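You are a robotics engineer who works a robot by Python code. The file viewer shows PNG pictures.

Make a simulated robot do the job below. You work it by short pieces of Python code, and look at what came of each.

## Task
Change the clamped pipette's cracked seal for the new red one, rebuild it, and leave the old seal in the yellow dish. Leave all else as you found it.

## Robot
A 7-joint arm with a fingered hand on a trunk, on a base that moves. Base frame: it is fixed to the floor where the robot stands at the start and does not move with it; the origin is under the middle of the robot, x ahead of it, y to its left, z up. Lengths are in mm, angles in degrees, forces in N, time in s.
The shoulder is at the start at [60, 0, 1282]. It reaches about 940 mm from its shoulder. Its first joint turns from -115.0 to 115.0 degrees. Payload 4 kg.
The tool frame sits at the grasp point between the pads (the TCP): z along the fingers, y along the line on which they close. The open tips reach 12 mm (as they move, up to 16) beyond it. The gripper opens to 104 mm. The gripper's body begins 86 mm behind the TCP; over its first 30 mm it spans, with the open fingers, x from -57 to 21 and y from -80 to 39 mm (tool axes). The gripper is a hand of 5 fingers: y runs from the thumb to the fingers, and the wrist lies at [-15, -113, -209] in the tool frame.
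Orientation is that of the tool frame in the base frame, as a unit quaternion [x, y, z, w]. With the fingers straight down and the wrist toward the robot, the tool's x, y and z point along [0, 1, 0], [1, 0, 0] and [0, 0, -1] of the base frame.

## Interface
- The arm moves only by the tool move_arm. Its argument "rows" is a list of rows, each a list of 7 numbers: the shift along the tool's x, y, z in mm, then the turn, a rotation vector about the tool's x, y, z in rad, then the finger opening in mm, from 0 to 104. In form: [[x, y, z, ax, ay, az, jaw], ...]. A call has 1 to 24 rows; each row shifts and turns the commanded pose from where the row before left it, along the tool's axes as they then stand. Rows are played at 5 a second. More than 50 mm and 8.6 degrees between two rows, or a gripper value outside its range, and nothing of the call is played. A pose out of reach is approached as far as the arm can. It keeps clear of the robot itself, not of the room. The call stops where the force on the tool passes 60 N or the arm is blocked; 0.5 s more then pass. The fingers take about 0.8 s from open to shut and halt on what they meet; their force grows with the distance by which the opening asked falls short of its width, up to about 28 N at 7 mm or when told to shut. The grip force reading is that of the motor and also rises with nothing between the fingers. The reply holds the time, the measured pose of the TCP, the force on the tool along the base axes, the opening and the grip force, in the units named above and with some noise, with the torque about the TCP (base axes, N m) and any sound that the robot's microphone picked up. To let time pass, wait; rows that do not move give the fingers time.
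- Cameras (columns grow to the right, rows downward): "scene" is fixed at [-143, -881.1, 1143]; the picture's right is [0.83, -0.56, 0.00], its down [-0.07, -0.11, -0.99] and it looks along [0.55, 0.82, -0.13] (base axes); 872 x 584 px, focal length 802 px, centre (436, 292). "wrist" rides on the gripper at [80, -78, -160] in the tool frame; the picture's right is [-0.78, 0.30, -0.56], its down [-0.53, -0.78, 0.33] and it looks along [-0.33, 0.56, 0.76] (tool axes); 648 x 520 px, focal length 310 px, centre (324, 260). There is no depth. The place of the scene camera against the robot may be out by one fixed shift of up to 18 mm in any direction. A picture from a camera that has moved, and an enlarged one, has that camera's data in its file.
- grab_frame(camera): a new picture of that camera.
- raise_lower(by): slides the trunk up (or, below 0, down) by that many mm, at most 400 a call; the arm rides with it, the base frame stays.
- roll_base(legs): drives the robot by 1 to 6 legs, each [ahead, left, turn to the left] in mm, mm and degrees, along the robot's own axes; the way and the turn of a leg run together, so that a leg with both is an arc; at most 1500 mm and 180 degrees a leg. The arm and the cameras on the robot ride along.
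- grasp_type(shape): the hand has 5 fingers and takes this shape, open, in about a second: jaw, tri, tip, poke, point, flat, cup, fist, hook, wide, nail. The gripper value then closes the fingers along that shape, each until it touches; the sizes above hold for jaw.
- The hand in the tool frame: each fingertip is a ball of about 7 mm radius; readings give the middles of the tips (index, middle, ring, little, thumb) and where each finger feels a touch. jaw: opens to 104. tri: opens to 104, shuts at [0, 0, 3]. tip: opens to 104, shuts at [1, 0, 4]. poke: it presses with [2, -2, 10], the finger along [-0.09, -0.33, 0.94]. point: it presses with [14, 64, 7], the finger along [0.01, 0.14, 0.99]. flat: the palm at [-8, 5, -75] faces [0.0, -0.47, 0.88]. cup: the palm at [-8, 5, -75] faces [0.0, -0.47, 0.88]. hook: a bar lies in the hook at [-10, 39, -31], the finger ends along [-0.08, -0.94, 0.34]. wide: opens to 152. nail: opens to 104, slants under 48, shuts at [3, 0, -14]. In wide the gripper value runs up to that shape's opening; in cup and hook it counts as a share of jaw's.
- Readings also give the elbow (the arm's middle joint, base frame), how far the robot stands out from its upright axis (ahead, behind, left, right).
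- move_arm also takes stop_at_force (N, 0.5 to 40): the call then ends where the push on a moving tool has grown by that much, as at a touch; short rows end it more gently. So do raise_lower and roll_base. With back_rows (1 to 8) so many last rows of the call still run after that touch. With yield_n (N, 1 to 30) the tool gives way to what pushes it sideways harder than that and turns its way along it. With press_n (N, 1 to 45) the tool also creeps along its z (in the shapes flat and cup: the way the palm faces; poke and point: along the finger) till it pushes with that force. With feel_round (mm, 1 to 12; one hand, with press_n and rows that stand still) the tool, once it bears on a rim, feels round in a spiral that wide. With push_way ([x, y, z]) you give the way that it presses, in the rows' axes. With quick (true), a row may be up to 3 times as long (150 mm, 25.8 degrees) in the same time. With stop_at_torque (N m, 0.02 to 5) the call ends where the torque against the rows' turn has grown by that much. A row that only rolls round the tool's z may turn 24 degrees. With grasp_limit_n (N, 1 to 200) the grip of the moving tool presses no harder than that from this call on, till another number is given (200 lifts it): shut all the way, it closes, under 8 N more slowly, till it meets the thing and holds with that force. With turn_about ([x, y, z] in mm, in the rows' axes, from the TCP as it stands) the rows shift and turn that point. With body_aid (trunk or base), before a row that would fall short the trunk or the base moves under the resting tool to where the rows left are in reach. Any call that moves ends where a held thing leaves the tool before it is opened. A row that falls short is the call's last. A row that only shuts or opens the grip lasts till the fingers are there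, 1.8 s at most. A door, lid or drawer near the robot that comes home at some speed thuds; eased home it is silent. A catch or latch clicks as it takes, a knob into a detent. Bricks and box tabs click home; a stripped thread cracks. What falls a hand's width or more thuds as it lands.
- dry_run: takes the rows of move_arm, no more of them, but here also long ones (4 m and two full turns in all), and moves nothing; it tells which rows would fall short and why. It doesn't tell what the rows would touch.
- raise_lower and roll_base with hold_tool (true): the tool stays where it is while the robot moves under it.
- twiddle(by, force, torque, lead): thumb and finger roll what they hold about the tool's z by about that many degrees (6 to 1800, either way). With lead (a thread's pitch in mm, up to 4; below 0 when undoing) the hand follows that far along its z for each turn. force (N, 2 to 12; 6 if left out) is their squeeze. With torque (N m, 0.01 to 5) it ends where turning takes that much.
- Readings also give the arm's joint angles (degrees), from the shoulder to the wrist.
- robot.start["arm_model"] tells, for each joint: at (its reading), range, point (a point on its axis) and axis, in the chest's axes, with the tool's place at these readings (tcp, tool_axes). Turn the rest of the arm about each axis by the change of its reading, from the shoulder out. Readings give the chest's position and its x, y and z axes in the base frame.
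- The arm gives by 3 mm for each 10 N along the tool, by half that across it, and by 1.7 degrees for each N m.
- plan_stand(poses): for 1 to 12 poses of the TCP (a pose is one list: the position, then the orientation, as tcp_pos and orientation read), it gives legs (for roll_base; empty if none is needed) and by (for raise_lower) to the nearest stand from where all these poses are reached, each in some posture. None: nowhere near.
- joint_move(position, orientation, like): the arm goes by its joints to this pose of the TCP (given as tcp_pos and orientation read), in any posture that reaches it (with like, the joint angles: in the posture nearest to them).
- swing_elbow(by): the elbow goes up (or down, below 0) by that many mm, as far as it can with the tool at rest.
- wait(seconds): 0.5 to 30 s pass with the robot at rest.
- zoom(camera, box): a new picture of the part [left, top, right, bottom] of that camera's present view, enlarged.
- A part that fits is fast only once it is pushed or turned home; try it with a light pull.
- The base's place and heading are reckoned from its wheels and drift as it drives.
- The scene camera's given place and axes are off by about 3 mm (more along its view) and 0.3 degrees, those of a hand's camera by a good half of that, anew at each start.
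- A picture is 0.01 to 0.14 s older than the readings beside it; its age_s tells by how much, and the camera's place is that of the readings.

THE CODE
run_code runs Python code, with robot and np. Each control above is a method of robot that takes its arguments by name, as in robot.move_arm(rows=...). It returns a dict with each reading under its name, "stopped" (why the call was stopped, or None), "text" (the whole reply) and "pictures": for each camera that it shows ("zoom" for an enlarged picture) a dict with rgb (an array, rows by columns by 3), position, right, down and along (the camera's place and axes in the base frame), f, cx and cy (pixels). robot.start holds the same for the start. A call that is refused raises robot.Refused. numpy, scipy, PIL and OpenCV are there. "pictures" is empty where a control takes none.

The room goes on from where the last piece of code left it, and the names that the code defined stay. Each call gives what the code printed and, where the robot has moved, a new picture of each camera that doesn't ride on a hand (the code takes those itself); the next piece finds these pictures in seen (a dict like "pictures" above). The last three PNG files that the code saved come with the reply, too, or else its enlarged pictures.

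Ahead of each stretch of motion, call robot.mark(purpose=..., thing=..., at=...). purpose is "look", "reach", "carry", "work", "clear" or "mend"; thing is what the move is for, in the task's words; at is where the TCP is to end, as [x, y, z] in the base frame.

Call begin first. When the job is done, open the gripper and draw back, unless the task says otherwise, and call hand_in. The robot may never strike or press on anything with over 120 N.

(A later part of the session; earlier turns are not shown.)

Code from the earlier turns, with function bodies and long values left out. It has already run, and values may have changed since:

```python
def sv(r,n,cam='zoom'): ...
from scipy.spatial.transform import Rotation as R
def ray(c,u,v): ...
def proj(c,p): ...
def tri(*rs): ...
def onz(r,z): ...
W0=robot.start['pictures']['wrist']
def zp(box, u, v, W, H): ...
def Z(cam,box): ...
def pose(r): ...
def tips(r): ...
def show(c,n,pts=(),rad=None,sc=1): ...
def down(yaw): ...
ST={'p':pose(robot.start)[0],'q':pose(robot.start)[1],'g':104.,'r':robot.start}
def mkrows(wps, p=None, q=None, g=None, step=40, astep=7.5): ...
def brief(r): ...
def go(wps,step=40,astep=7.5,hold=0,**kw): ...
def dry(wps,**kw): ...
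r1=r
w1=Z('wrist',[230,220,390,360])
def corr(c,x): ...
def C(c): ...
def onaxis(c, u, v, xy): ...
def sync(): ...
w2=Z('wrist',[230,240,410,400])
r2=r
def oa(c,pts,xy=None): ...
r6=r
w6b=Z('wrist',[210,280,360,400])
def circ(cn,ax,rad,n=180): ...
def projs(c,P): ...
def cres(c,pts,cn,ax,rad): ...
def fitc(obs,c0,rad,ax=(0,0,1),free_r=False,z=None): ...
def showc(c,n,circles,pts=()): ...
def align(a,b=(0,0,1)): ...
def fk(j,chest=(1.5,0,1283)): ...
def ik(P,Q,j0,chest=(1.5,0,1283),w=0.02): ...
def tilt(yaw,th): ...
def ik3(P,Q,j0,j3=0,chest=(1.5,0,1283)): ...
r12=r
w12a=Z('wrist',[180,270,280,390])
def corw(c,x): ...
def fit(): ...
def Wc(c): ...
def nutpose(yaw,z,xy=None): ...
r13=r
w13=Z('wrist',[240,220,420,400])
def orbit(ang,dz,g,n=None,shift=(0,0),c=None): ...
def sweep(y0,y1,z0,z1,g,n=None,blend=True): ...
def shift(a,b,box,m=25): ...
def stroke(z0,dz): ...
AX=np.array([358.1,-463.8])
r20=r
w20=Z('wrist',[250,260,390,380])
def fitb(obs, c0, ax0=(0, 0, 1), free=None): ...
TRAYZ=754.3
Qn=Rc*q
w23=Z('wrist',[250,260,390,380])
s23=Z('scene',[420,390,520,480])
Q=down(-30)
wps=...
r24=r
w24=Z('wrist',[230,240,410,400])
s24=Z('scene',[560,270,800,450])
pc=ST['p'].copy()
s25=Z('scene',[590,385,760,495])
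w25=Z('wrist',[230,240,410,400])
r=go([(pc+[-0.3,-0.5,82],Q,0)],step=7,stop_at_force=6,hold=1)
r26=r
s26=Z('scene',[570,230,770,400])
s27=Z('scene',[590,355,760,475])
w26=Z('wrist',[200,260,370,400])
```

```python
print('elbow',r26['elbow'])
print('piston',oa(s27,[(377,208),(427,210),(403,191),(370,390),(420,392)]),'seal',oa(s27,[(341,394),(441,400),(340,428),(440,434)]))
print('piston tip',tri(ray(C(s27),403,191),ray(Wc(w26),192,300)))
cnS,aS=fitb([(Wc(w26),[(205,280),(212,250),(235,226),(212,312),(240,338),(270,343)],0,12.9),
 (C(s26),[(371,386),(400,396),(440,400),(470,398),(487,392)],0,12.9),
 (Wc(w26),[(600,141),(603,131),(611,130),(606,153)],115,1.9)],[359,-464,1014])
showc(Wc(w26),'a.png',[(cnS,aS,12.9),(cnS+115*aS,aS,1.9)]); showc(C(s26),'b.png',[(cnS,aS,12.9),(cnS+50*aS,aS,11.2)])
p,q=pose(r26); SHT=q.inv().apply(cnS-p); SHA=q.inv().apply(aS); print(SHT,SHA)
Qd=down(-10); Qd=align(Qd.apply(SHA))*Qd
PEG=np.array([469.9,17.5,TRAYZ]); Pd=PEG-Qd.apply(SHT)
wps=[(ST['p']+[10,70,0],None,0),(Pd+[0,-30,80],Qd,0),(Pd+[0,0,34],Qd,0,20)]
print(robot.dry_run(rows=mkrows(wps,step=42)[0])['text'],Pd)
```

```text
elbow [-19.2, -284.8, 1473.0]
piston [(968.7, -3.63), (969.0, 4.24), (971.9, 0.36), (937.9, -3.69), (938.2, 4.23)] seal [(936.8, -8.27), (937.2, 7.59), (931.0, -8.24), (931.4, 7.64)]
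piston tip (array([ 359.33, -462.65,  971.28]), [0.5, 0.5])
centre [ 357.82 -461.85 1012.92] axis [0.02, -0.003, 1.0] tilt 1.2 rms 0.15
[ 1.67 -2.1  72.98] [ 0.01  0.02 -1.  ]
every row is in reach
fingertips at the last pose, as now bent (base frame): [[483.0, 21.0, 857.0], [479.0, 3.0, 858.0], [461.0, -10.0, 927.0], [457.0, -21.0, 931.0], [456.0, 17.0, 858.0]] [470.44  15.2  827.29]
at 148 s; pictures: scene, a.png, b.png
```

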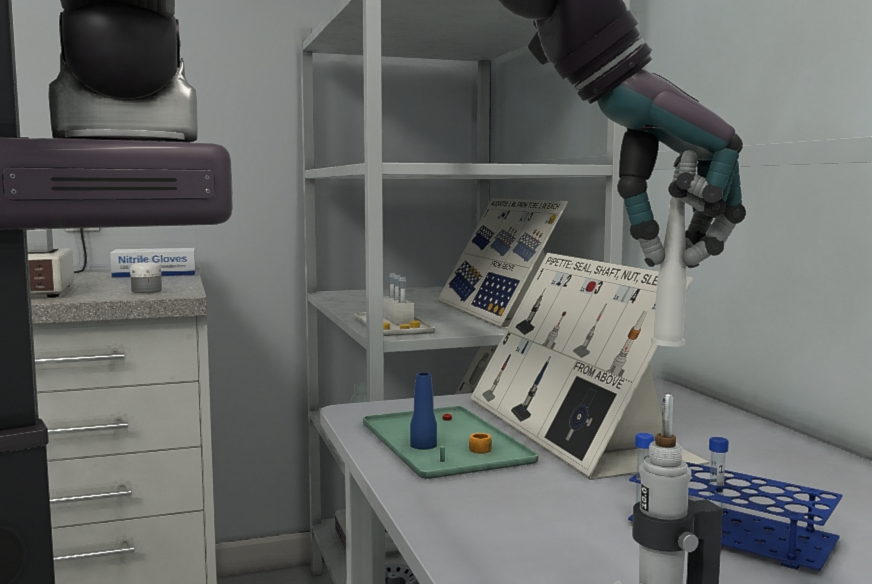

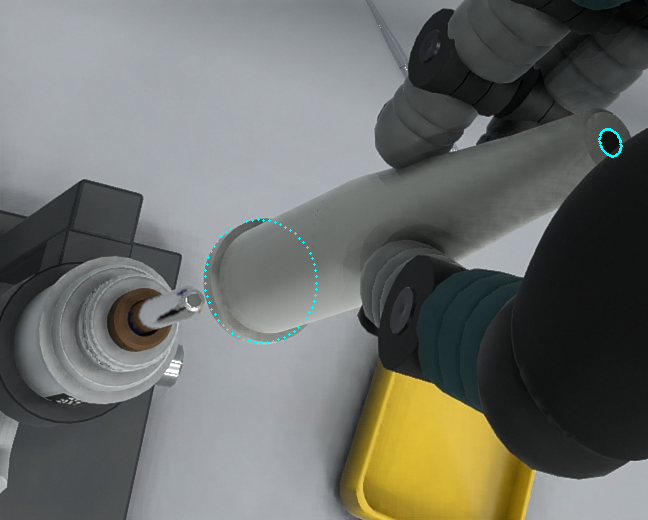

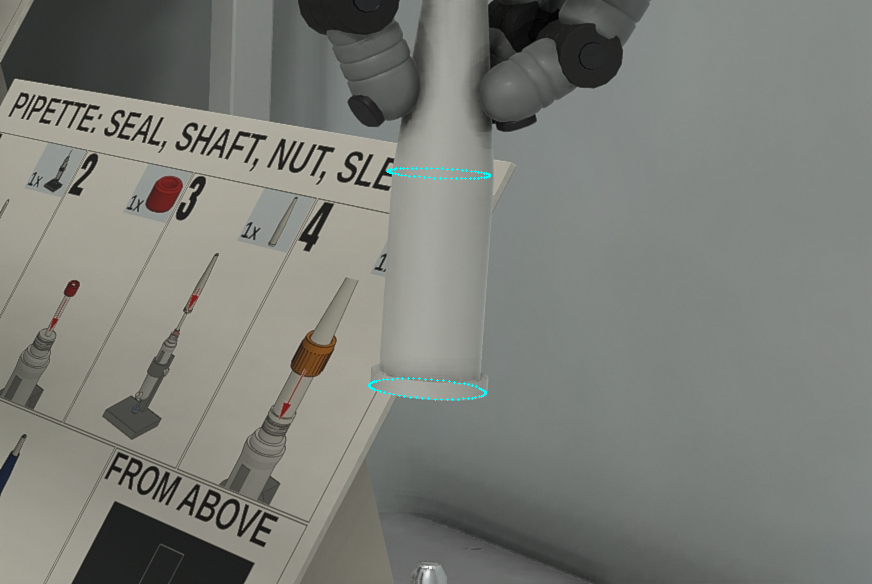

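```python
r=go(wps,step=42,hold=2)
print('err',pose(r)[0]-ST['p'],r['elbow'])
r28=r; p,q=pose(r)
s28=Z('scene',[400,385,490,475]); showc(C(s28),'b.png',[(p+q.apply(SHT),q.apply(SHA),12.9),(PEG+[0,0,20.5],(0,0,1),3.5)])
w28=Z('wrist',[200,260,370,400]); showc(Wc(w28),'a.png',[(p+q.apply(SHT),q.apply(SHA),12.9),(PEG,(0,0,1),3.5)])
```

```text
t 152.4 p [470.1  13.9 859.8] yaw -10.0 z [0.021, -0.0, -1.0] F [-0.6, -0.3, -0.1] T [0.01, 0.02, -0.02] w 11.9 gf 10.6 stop None
   J [-5.1, 67.7, -1.5, 117.7, 11.2, -43.1, 4.3] {'mean force': [0.14, -0.29, -0.46], 'touch': [[5.9, 6.5, 3.7], [-5.9, 7.2, 5.2], None, None, [-0.2, -9.4, 2.8]], "joints allow a turn about the tool's z of": [330.0, -340.0]}
err [-0.34 -1.3  -1.49] [382.7, 31.1, 1417.6]
at 152 s; pictures: scene, b.png, a.png
```

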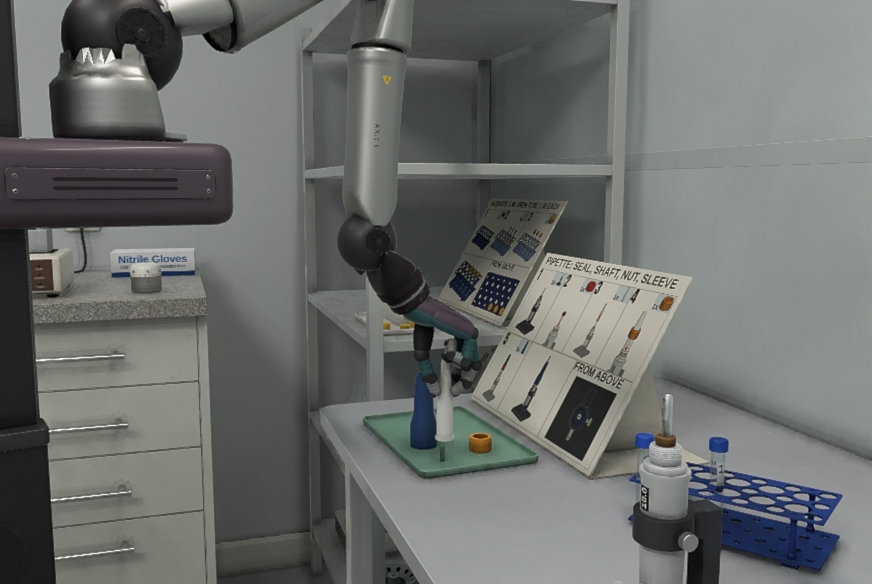

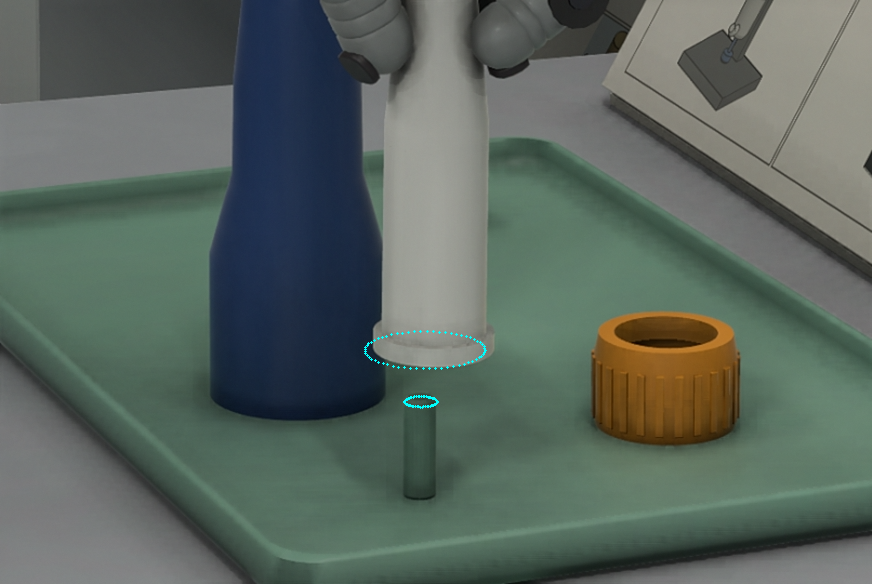

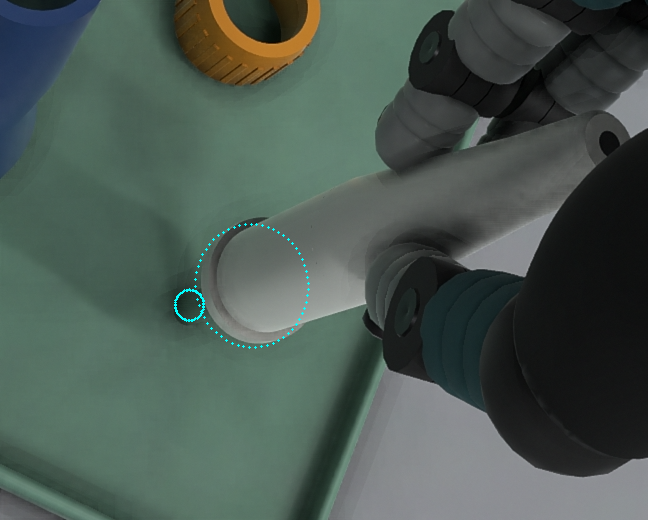

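```python
B0=np.c_[W0['right'],W0['down'],W0['along']]; p0,q0=pose(robot.start)
CT=q0.inv().apply(W0['position']-p0); CB=q0.inv().as_matrix()@B0
def tcp_of(c):
    B=np.c_[c['right'],c['down'],c['along']]; q=R.from_matrix(B@CB.T); return np.array(c['position'])-q.apply(CT),q
print(CT)
for nm,c,rr in [('w28',w28,r28),('w26',w26,r26),('w24',w24,r24),('w20',w20,r20),('w13',w13,r13),('w12a',w12a,r12),('w6b',w6b,r6),('w1',w1,r1),('w2',w2,r2)]:
    p,q=tcp_of(c); print(nm,p,p-pose(rr)[0],np.degrees((q*pose(rr)[1].inv()).as_rotvec()))
g=robot.grab_frame(camera='wrist'); print(g.keys()); print(tcp_of(g['pictures']['wrist'])[0])
g=robot.grab_frame(camera='wrist'); print(tcp_of(g['pictures']['wrist'])[0], ST['p'])
cnS,aS=fitb([(Wc(w28),[(201,280),(208,250),(232,225),(209,312),(238,338),(268,343)],0,12.9),
 (C(s28),[(373,347),(395,362),(435,368),(470,365),(494,352)],0,12.9),
 (Wc(w28),[(599,142),(602,132),(610,131),(606,154)],115,1.9)],[470,15,788])
print(tri(ray(C(s28),420,494),ray(Wc(w28),190,307)),tri(ray(C(s28),420,402),ray(Wc(w6b),419,463)))
```

```text
[  79.03  -80.23 -160.18]
w28 [473.01  13.96 859.38] [ 2.91  0.06 -0.42] [ 0.19  0.26 -0.05]
w26 [ 360.87 -463.43 1084.41] [ 1.87  0.97 -1.49] [0.12 0.06 0.12]
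w24 [ 360.65 -465.43 1002.65] [ 3.35  0.17 -0.55] [ 0.02 -0.02  0.08]
w20 [ 360.04 -467.86 1074.55] [ 0.54 -1.56  1.25] [-0.07  0.08  0.06]
w13 [ 354.28 -462.82  934.79] [-1.12 -2.32  0.29] [0.11 0.03 0.22]
w12a [ 355.36 -385.28 1058.81] [-2.34  0.02  0.61] [0.02 0.03 0.12]
w6b [486.22  86.26 882.32] [ 2.32  0.36 -0.48] [-0.05  0.16  0.01]
w1 [ 356.69 -465.22 1086.24] [ 1.09 -1.12 -0.06] [ 0.12 -0.04 -0.03]
w2 [ 356.43 -467.6   995.24] [ 1.33 -0.5  -0.06] [-0.07  0.13  0.18]
dict_keys(['stopped', 'text', 'taken', 'pictures'])
[473.01  13.96 859.38]
[473.01  13.96 859.38] [470.44  15.2  861.29]
centre [471.17  15.03 786.96] axis [0.001, -0.006, 1.0] tilt 0.4 rms 0.19
(array([469.53,  17.34, 754.36]), [0.01, 0.01]) (array([469.98,  17.98, 774.69]), [0.0, 0.0])
at 152 s; pictures: none, as the robot has not moved
```

```python
CT=np.array([80,-78,-160.])
pc=ST['p']+[-1.6,2.4,0]
r=go([(pc+[0,0,-9],Qd,0,5),(pc+[0,0,-37],Qd,0,3)],stop_at_force=2.5)
print(ST['p']); ST['q']=Qd
s29=Z('scene',[400,385,490,475]); show(C(s29),'b.png')
w29=Z('wrist',[200,260,370,400]); showc(Wc(w29),'a.png',[(PEG,(0,0,1),12.9)])
```

```text
t 155.6 p [468.9  18.1 827.1] yaw -10.0 z [0.021, -0.0, -1.0] F [0.6, 0.0, 0.7] T [-0.04, -0.01, 0.03] w 12.5 gf 13.3 stop stopped in row 12: the force on the tool changed by as much as was asked; the commanded pose now lies on the row's line, as far along as the tool got
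   J [-5.5, 73.7, -1.1, 113.9, 11.8, -45.2, 4.6] {'touch': [[6.5, 6.9, 4.2], [-6.0, 7.9, 5.7], None, None, [-0.4, -9.6, 3.6]], "joints allow a turn about the tool's z of": [320.0, -340.0], 'stopped in row 12': "the force on the tool changed by as much as was asked; the commanded pose now lies on the row's line, as far along as the tool got"}
[468.9  18.1 827.1]
at 156 s; pictures: scene, b.png, a.png
```

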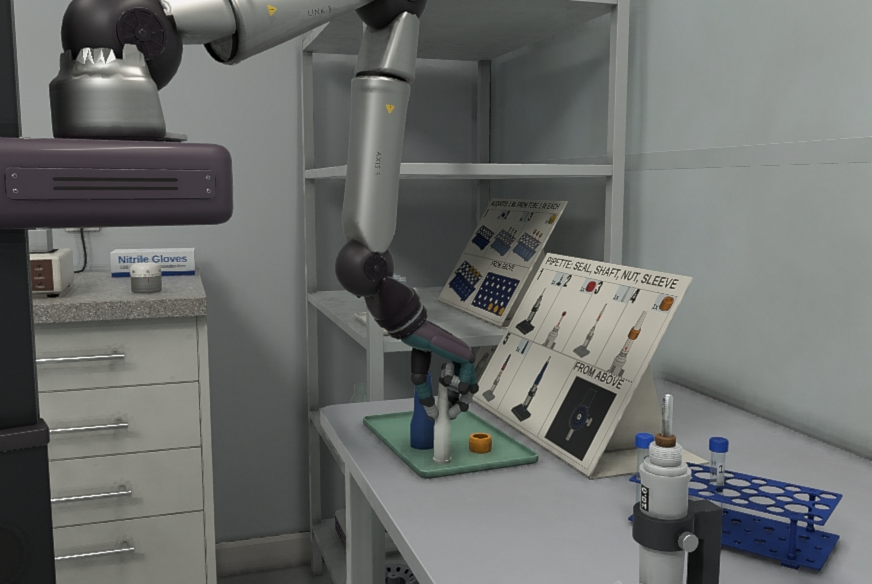

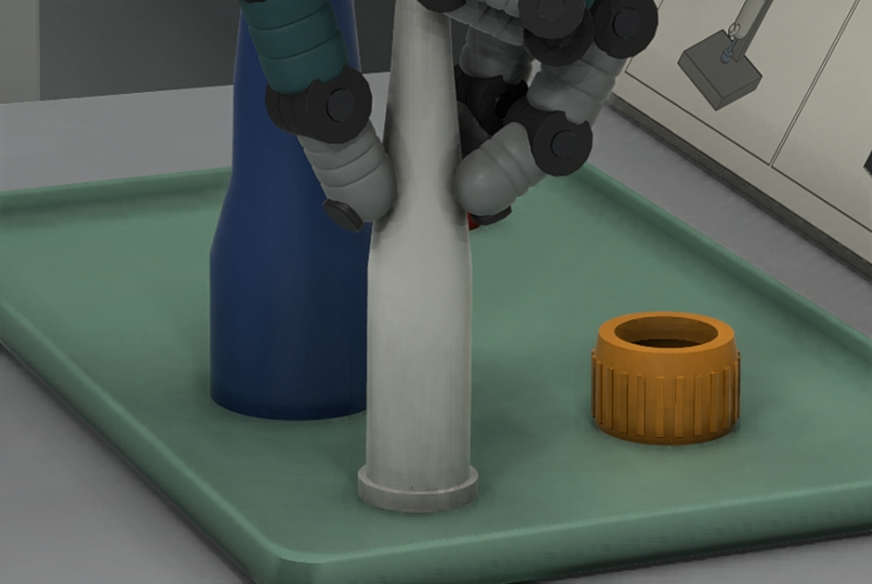

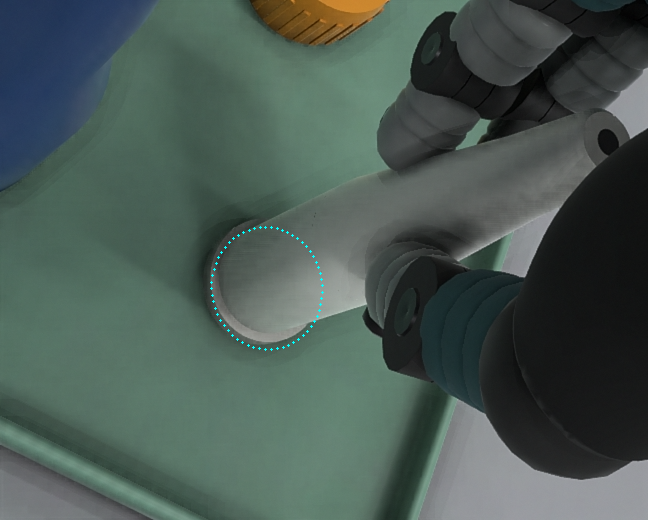

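```python
robot.mark(purpose='clear',thing='white shaft',at=[468,10,920])
ps=ST['p'].copy(); ST['p']=np.array([pc[0],pc[1],ps[2]+0.5]); PSH=ST['p'].copy(); QSH=Qd
r=go([(ST['p'],Qd,38)])
r=go([(ST['p']+[0,0,60],Qd,42,30),(ST['p']+[-10,-30,110],down(-15),60)])
s30=Z('scene',[400,360,490,475]); show(C(s30),'c.png')
robot.mark(purpose='reach',thing='old cracked seal',at=[359,-463,930])
r=robot.grasp_type(shape='nail'); brief(r); ST['g']=104; print(r['fingertips'])
AX=np.array([358.7,-463.3]); Q=down(-40)
wps=[([380,-390,1010],down(-37),34),([*AX,995],Q,28,28)]
print(robot.dry_run(rows=mkrows(wps,step=42)[0])['text'])
r=go(wps,step=42,hold=2); print('err',pose(r)[0]-ST['p'],r['fingertips'],r['elbow'])
r31=r
s31=Z('scene',[570,290,790,470]); show(C(s31),'b.png',tips(r),7)
w31=Z('wrist',[230,250,400,390]); show(Wc(w31),'a.png',list(tips(r))+[[*AX,971.5]])
```

```text
t 156.8 p [468.7  18.2 827.4] yaw -10.0 z [0.021, -0.0, -1.0] F [-0.1, 0.3, 0.1] T [-0.01, 0.01, 0.0] w 39.5 gf 0.1 stop None
   J [-5.5, 73.6, -1.1, 113.9, 11.8, -45.2, 4.6] {'mean force': [-0.07, -0.07, -0.04], "joints allow a turn about the tool's z of": [320.0, -340.0]}
t 158.1 p [458.4 -13.8 934.2] yaw -14.7 z [0.002, 0.004, -1.0] F [0.4, -0.1, -0.6] T [0.0, 0.0, -0.02] w 57.3 gf 0.0 stop None
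   J [-3.2, 53.0, -3.2, 126.3, 12.6, -35.8, 4.3] {"joints allow a turn about the tool's z of": [40.0, -350.0]}
t 159.0 p [458.7 -13.9 934.7] yaw -14.9 z [0.0, 0.003, -1.0] F [0.4, 0.0, -0.5] T [-0.02, 0.0, 0.0] w 95.0 gf 0.1 stop None
   J [-3.2, 52.9, -3.3, 126.4, 12.6, -35.7, 4.3] {}
[[0.6, 56.8, 2.9], [-9.5, -2.9, -46.2], [-25.0, -6.8, -54.8], [-36.1, -8.2, -63.0], [0.2, -59.3, 2.6]]
every row is in reach
fingertips at the last pose, as now bent (base frame): [[403.0, -500.0, 990.0], [351.0, -469.0, 1039.0], [338.0, -479.0, 1048.0], [330.0, -487.0, 1055.0], [314.0, -427.0, 991.0]]
t 163.3 p [ 359.  -462.7  993.3] yaw -39.7 z [0.001, 0.003, -1.0] F [0.2, 0.2, -0.2] T [0.0, -0.01, -0.02] w 28.1 gf 0.1 stop None
   J [77.4, 52.5, 18.3, 98.7, -54.5, -4.3, 25.0] {'mean force': [-0.05, -0.02, -0.23], "joints allow a turn about the tool's z of": [200.0, 0.0]}
err [ 0.3  0.6 -1.7] [[2.6, 20.9, -13.2], [-9.3, -4.8, -47.0], [-24.9, -6.9, -55.9], [-36.1, -8.2, -63.0], [1.9, -22.2, -14.6]] [120.6, -269.8, 1495.5]
at 163 s; pictures: scene, c.png, b.png, a.png
```

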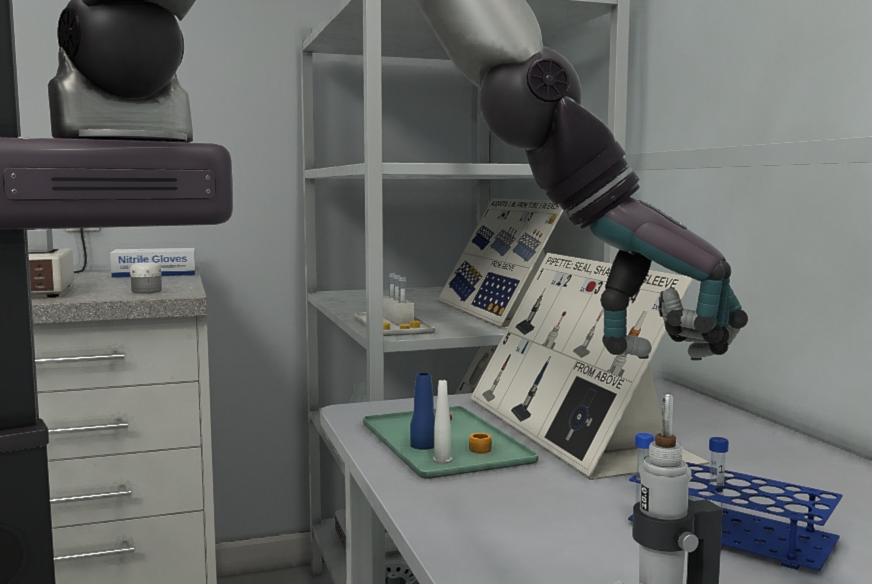

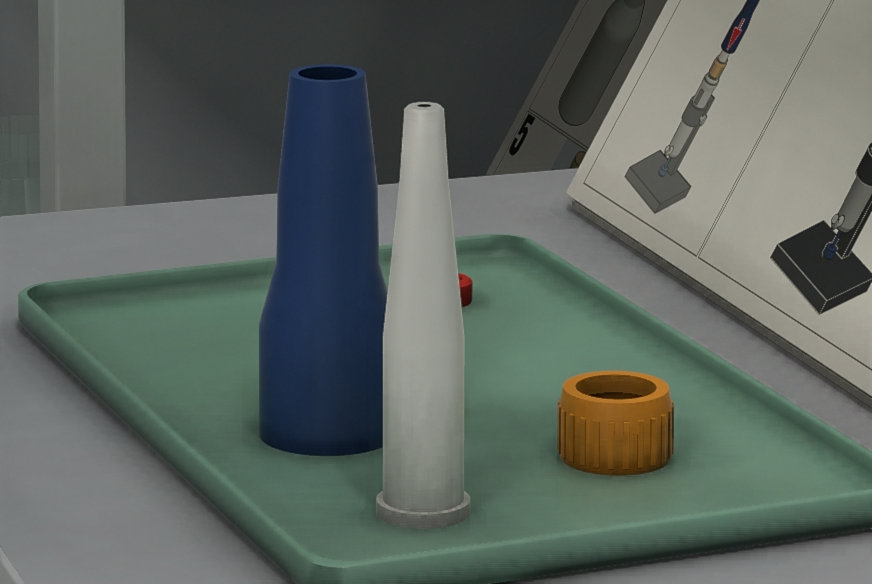

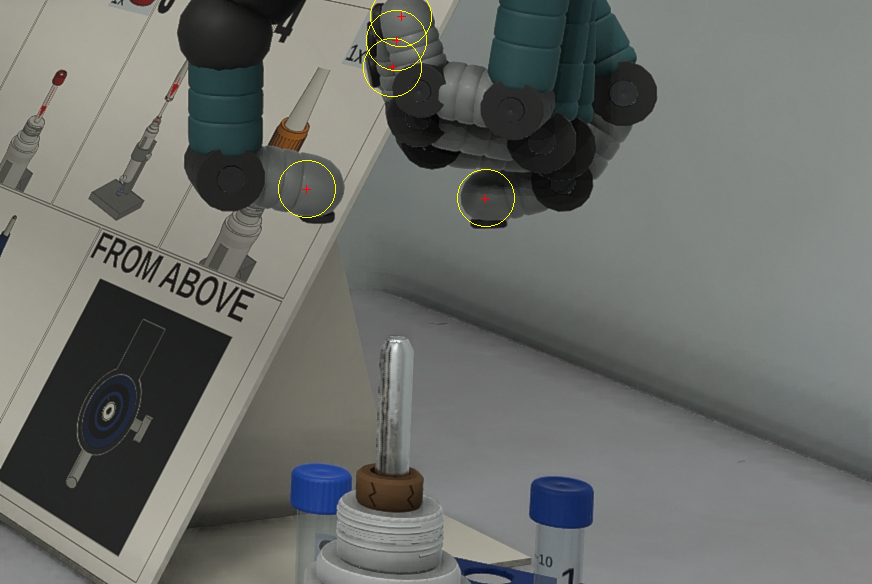

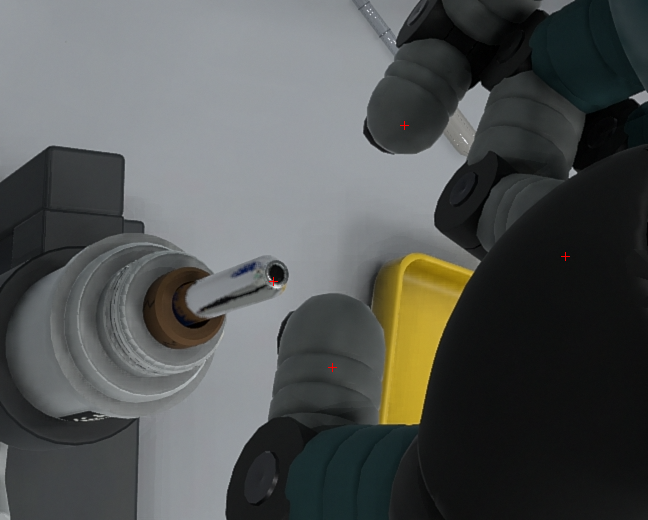

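```python
print('piston tip',tri(ray(C(s31),397,339),ray(Wc(w31),276,272)))
NC=np.array([2.5,-0.6,-14.0])
Qs=tilt(-40,8)
def npose(xyz,Q): return np.array(xyz,float)-Q.apply(NC)
r=go([(npose([*AX,975],Qs),Qs,28,17),(npose([*AX,940],Qs),Qs,25,9)],hold=2,stop_at_force=3)
print('err',pose(r)[0]-ST['p'],r['fingertips'],tips(r))
r32=r
s32=Z('scene',[600,380,740,475]); show(C(s32),'b.png',tips(r),7)
w32=Z('wrist',[270,250,390,360]); showc(Wc(w32),'a.png',[([*AX,938.3],(0,0,1),7)],list(tips(r))+[[*AX,971.5]])
```

```text
piston tip (array([ 359.75, -463.55,  971.65]), [0.76, 0.76])
t 166.6 p [ 361.9 -464.9  925.6] yaw -39.7 z [0.092, 0.109, -0.99] F [-0.3, -0.1, -0.7] T [0.0, -0.03, 0.0] w 25.8 gf 0.0 stop None
   J [88.8, 67.7, 30.0, 91.8, -60.5, -2.4, 20.7] {'mean force': [-0.08, -0.12, -0.18], "joints allow a turn about the tool's z of": [200.0, 0.0]}
err [ 3.08 -0.81 -0.19] [[1.6, 20.1, -14.6], [-9.3, -4.8, -47.0], [-24.9, -6.9, -55.9], [-36.1, -8.2, -63.0], [1.7, -21.0, -14.0]] [[ 377.03 -478.12  940.3 ]
 [ 348.01 -474.05  970.79]
 [ 335.71 -485.56  977.37]
 [ 326.98 -494.04  982.79]
 [ 345.53 -451.72  939.68]]
at 167 s; pictures: scene, b.png, a.png
```

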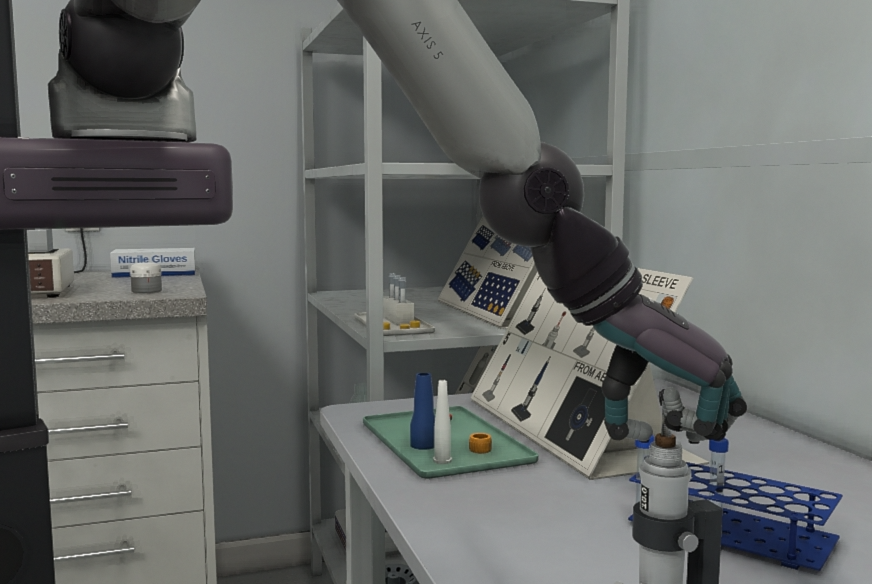

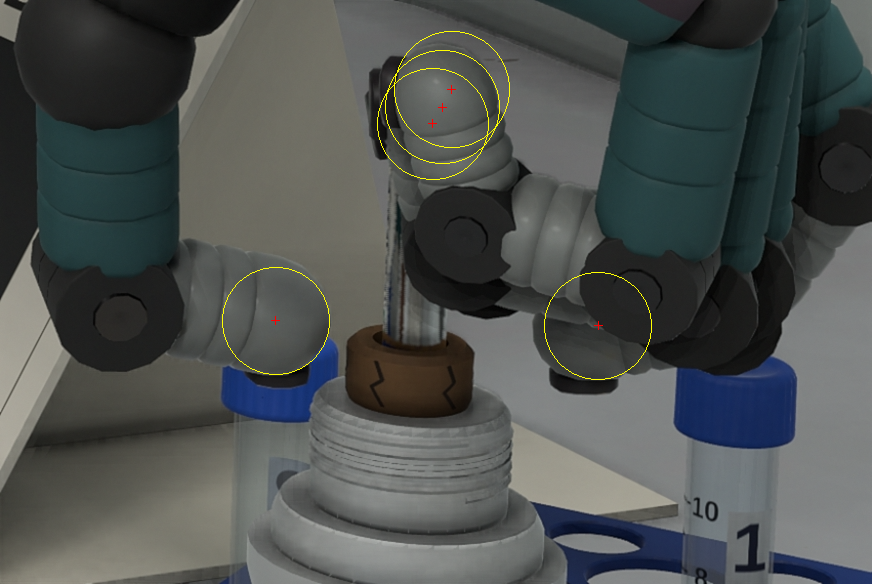

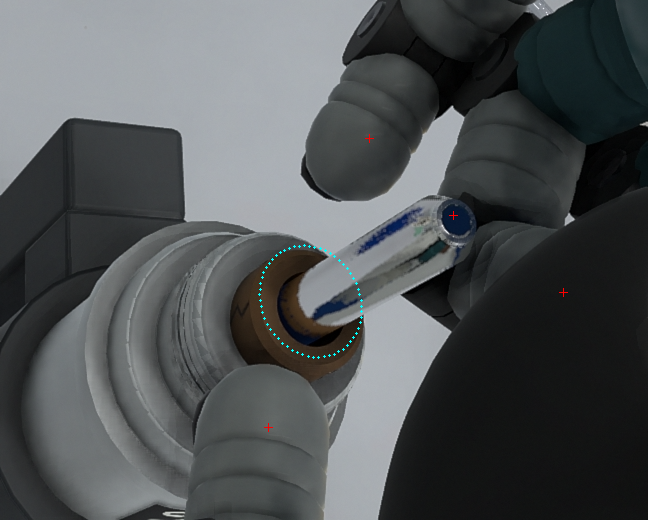

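```python
Pg=ST['p']+[-2.3,1.6,-1.4]
r=go([(Pg,Qs,22)],hold=1)
r=go([(Pg,Qs,0)],hold=2,grasp_limit_n=8)
print('err',pose(r)[0]-ST['p'],r['fingertips'],tips(r)[[0,4]])
s33=Z('scene',[600,380,740,475]); show(C(s33),'b.png',tips(r)[[0,4]],7)
w33=Z('wrist',[270,250,390,360]); showc(Wc(w33),'a.png',[([*AX,938.3],(0,0,1),7)],list(tips(r))+[[*AX,971.5]])
```

```text
t 167.6 p [ 356.8 -463.3  922.9] yaw -39.7 z [0.09, 0.108, -0.99] F [-0.2, 0.4, 0.1] T [-0.03, -0.03, -0.04] w 22.9 gf 0.0 stop None
   J [88.7, 67.7, 29.4, 92.2, -60.4, -3.0, 20.6] {"joints allow a turn about the tool's z of": [200.0, 0.0]}
t 169.7 p [ 357.3 -463.4  923.1] yaw -39.7 z [0.09, 0.108, -0.99] F [1.0, -2.6, -0.2] T [0.05, 0.0, 0.01] w 11.7 gf 7.8 stop None
   J [88.7, 67.6, 29.4, 92.2, -60.3, -3.0, 20.6] {'mean force': [0.97, -1.29, 0.1], 'touch': [[-0.1, 6.9, -10.2], None, None, None, [2.4, -7.1, -11.7]], "joints allow a turn about the tool's z of": [200.0, 0.0]}
err [ 0.78 -0.91 -1.29] [[3.1, 13.1, -14.5], [-8.6, -3.0, -57.6], [-24.7, -7.2, -63.8], [-36.9, -7.1, -70.9], [3.7, -13.5, -16.6]] [[ 368.03 -470.98  937.89]
 [ 347.76 -453.76  940.05]]
at 170 s; pictures: scene, b.png, a.png
```

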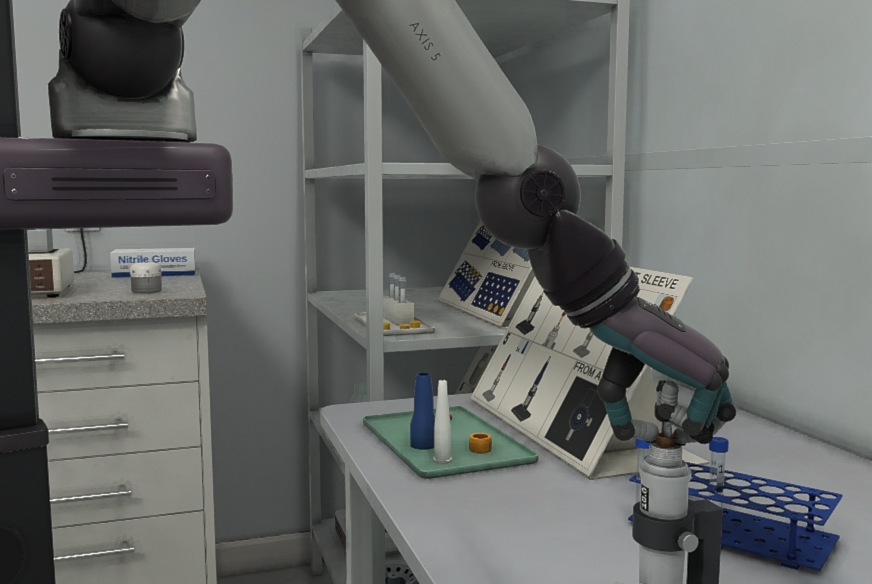

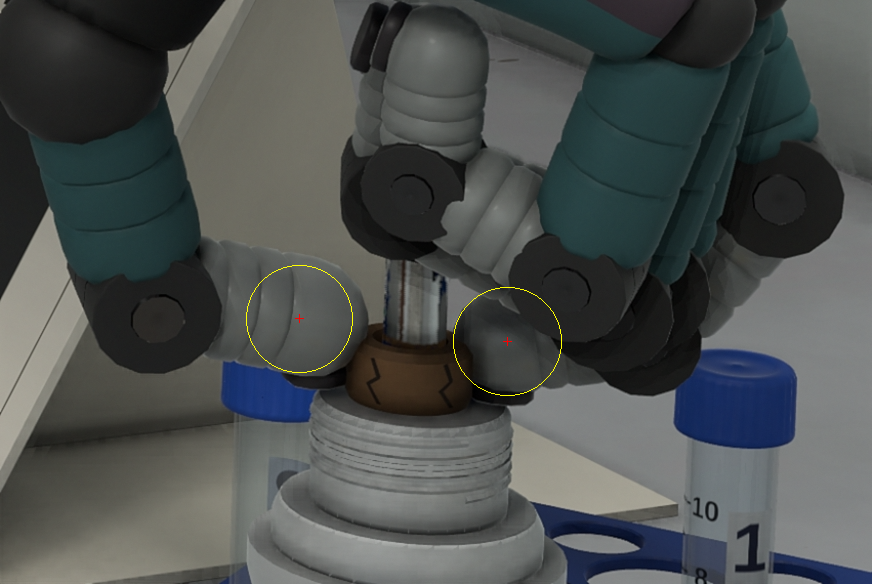

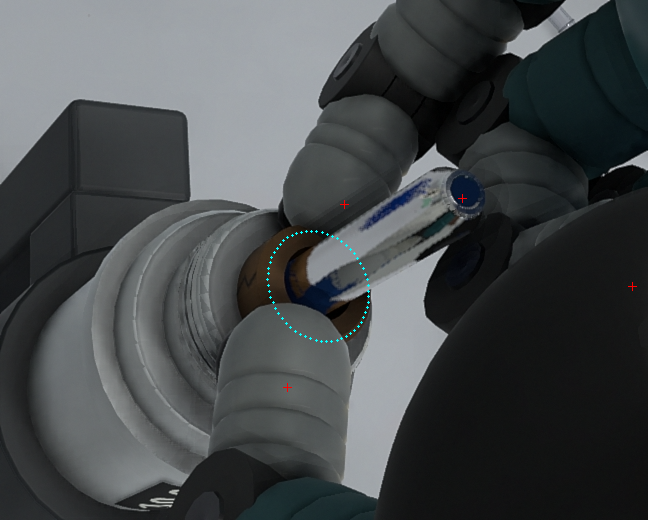

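```python
robot.mark(purpose='work',thing='draw the old seal off the piston',at=[357,-463,975])
r=go([(Pg+[0.5,-0.3,14],Qs,0)],step=2,stop_at_force=9,hold=1)
print('err',pose(r)[0]-ST['p'],r['fingertips'],tips(r)[[0,4]])
s34=Z('scene',[600,370,740,465]); show(C(s34),'b.png',tips(r)[[0,4]],7)
w34=Z('wrist',[270,250,390,360]); show(Wc(w34),'a.png',list(tips(r))+[[*AX,971.5]])
```

```text
t 171.7 p [ 358.9 -463.3  936.4] yaw -39.7 z [0.092, 0.109, -0.99] F [1.1, 0.4, -2.1] T [0.02, 0.03, 0.02] w 10.3 gf 8.4 stop None
   J [90.0, 66.6, 31.4, 92.9, -60.6, -1.2, 20.5] {'touch': [[1.3, 7.0, -9.3], None, None, None, [1.8, -8.1, -10.2]], "joints allow a turn about the tool's z of": [200.0, 0.0]}
err [ 1.88 -0.51 -1.99] [[3.8, 11.6, -13.3], [-7.4, -3.4, -59.5], [-25.6, -3.8, -65.5], [-37.3, -5.8, -70.0], [3.4, -14.0, -14.5]] [[ 369.   -469.27  950.12]
 [ 348.94 -453.35  951.22]]
at 172 s; pictures: scene, b.png, a.png
```

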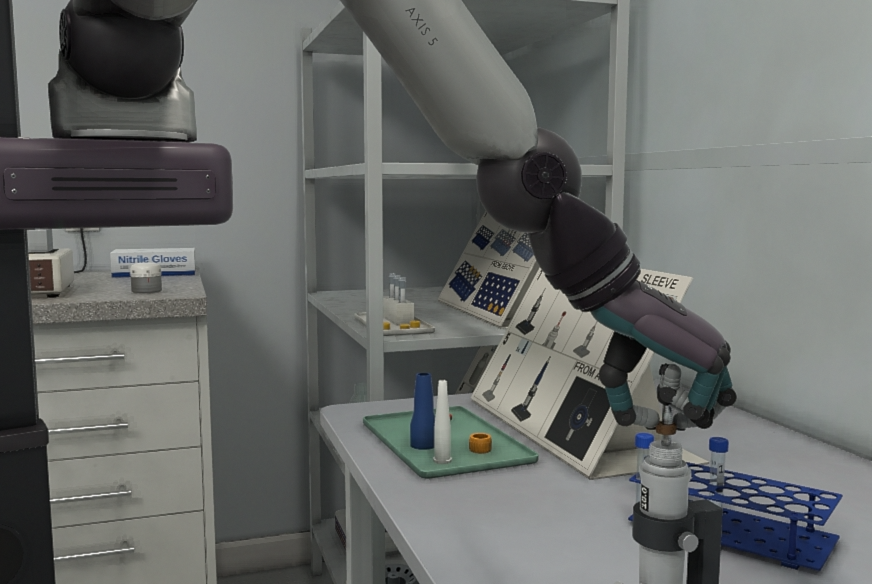

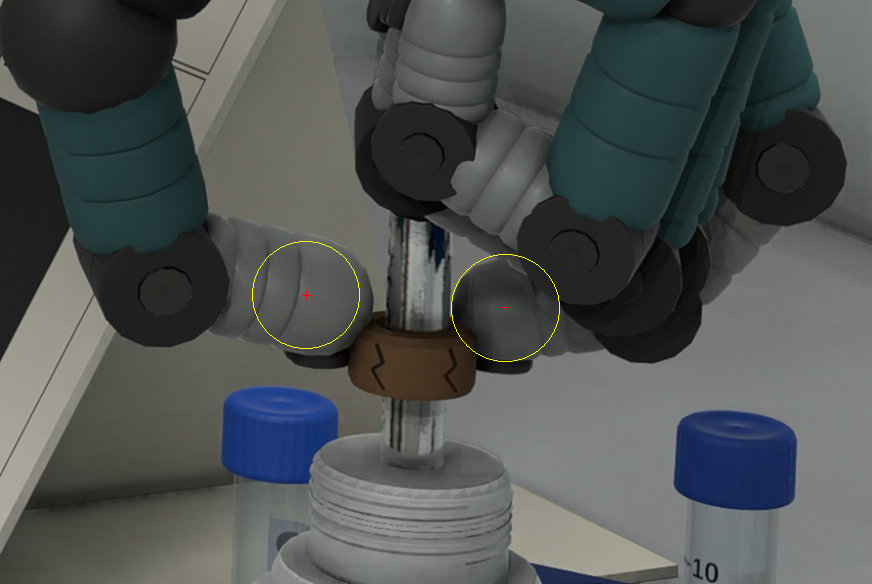

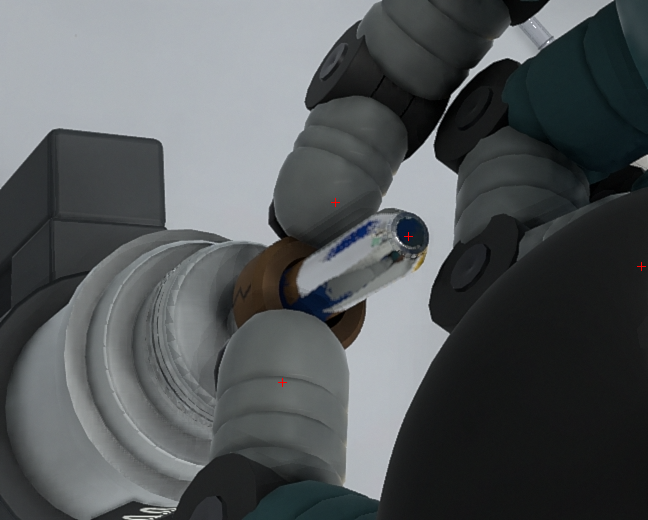

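```python
r=go([(Pg+[0.8,-0.3,56],Qs,0)],step=3,stop_at_force=7,grasp_limit_n=11,hold=1)
print('err',pose(r)[0]-ST['p'],r['fingertips'],tips(r)[[0,4]])
r35=r
s35=Z('scene',[600,340,740,435]); show(C(s35),'b.png',tips(r)[[0,4]],7)
w35=Z('wrist',[270,250,390,360]); show(Wc(w35),'a.png',list(tips(r))+[[*AX,971.5]])
s36=Z('scene',[610,385,730,475]); show(C(s36),'c.png')
```

```text
t 175.2 p [ 358.4 -462.4  978.9] yaw -39.7 z [0.09, 0.108, -0.99] F [0.2, -0.6, -0.8] T [0.0, 0.02, -0.01] w 8.4 gf 10.7 stop None
   J [94.5, 62.8, 38.2, 95.4, -60.1, 4.4, 19.1] {'touch': [[-1.2, 6.1, -8.3], None, None, None, [0.7, -9.2, -8.3]], "joints allow a turn about the tool's z of": [200.0, -160.0]}
err [ 1.08  0.39 -1.49] [[3.4, 11.0, -13.1], [-7.4, -3.4, -59.5], [-25.6, -3.8, -65.5], [-37.3, -5.8, -70.0], [2.2, -13.6, -14.0]] [[ 367.83 -468.26  992.35]
 [ 348.06 -453.56  993.07]]
at 175 s; pictures: scene, b.png, a.png, c.png
```

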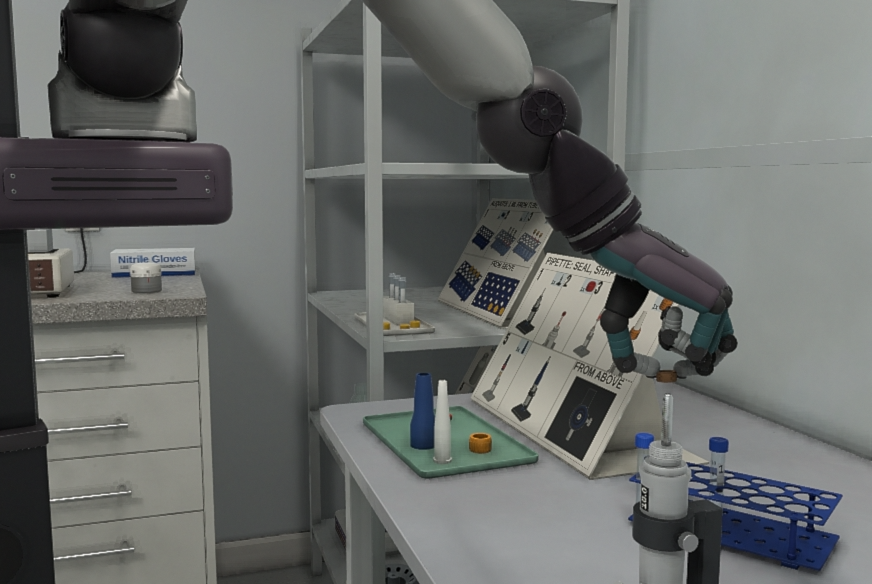

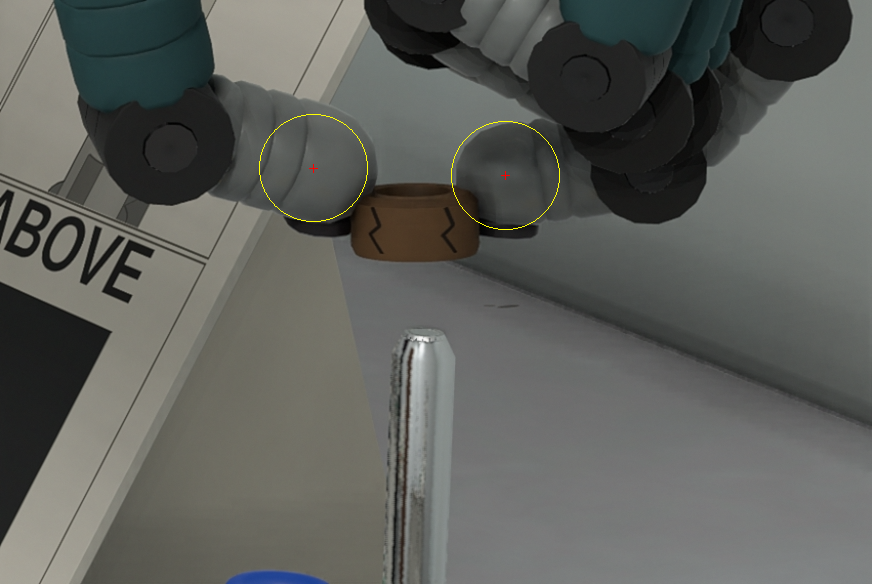

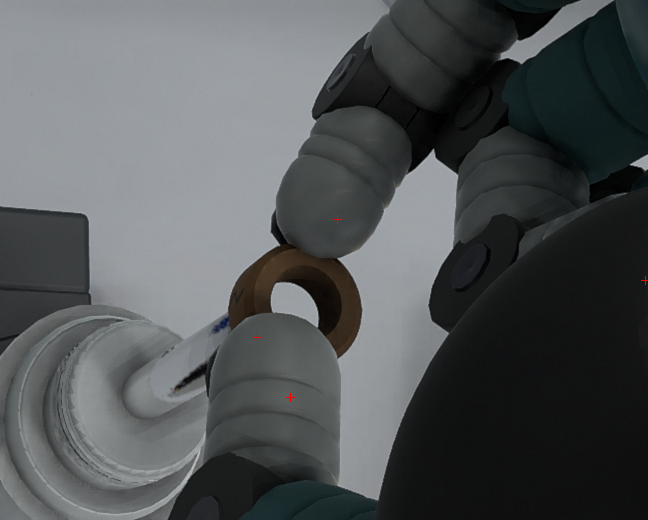

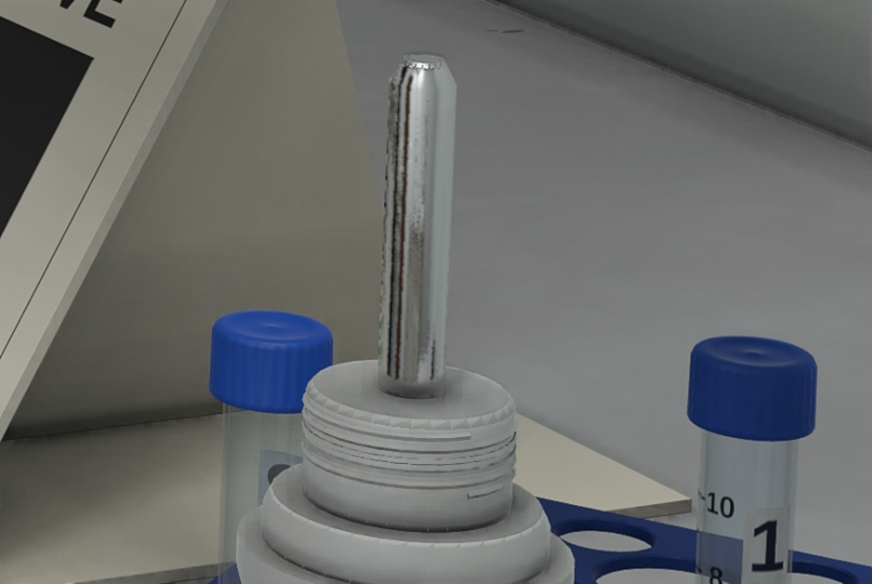

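```python
print('piston',oa(s36,[(388,78),(457,82),(422,60),(378,385),(445,388)]),'neck top',oa(s36,[(304,393),(515,410)]))
robot.mark(purpose='carry',thing='old seal to the yellow dish',at=[307,-668,752])
Qd=down(-68); DISH=np.array([307,-668.])
wps=[(npose([318,-630,950],down(-60)),down(-60),0),(npose([*DISH,880],Qd),Qd,0),(npose([*DISH,815],Qd),Qd,0,25)]
print(robot.dry_run(rows=mkrows(wps,step=36)[0])['text'])
r=go(wps,step=36,hold=1); print('err',pose(r)[0]-ST['p'],r['elbow'])
r37=r
W37=robot.grab_frame(camera='wrist')['pictures']['wrist']; show(Wc(W37),'a.png',[[*DISH,754]],sc=1.5)
w37=Z('wrist',[170,230,400,430]); show(Wc(w37),'b.png',[[*DISH,754]])
```

```text
piston [(969.1, -3.86), (969.2, 4.3), (971.7, 0.08), (930.0, -3.72), (930.3, 4.27)] neck top [(928.2, -12.55), (928.3, 12.63)]
every row is in reach
fingertips at the last pose, as now bent (base frame): [[314.0, -679.0, 812.0], [298.0, -670.0, 858.0], [282.0, -676.0, 865.0], [270.0, -679.0, 869.0], [304.0, -656.0, 813.0]]
t 178.0 p [ 308.4 -670.6  798.1] yaw -67.7 z [0.001, 0.004, -1.0] F [0.1, 0.1, -0.4] T [0.0, 0.02, -0.01] w 8.4 gf 11.1 stop None
   J [80.6, 97.0, 25.1, 39.1, -56.2, 12.8, 28.1] {'touch': [[-1.1, 5.7, -8.9], None, None, None, [0.2, -9.1, -7.9]], "joints allow a turn about the tool's z of": [50.0, 0.0]}
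err [ 3.49 -1.11 -2.9 ] [118.1, -344.7, 1241.3]
at 178 s; pictures: scene, a.png, b.png
```

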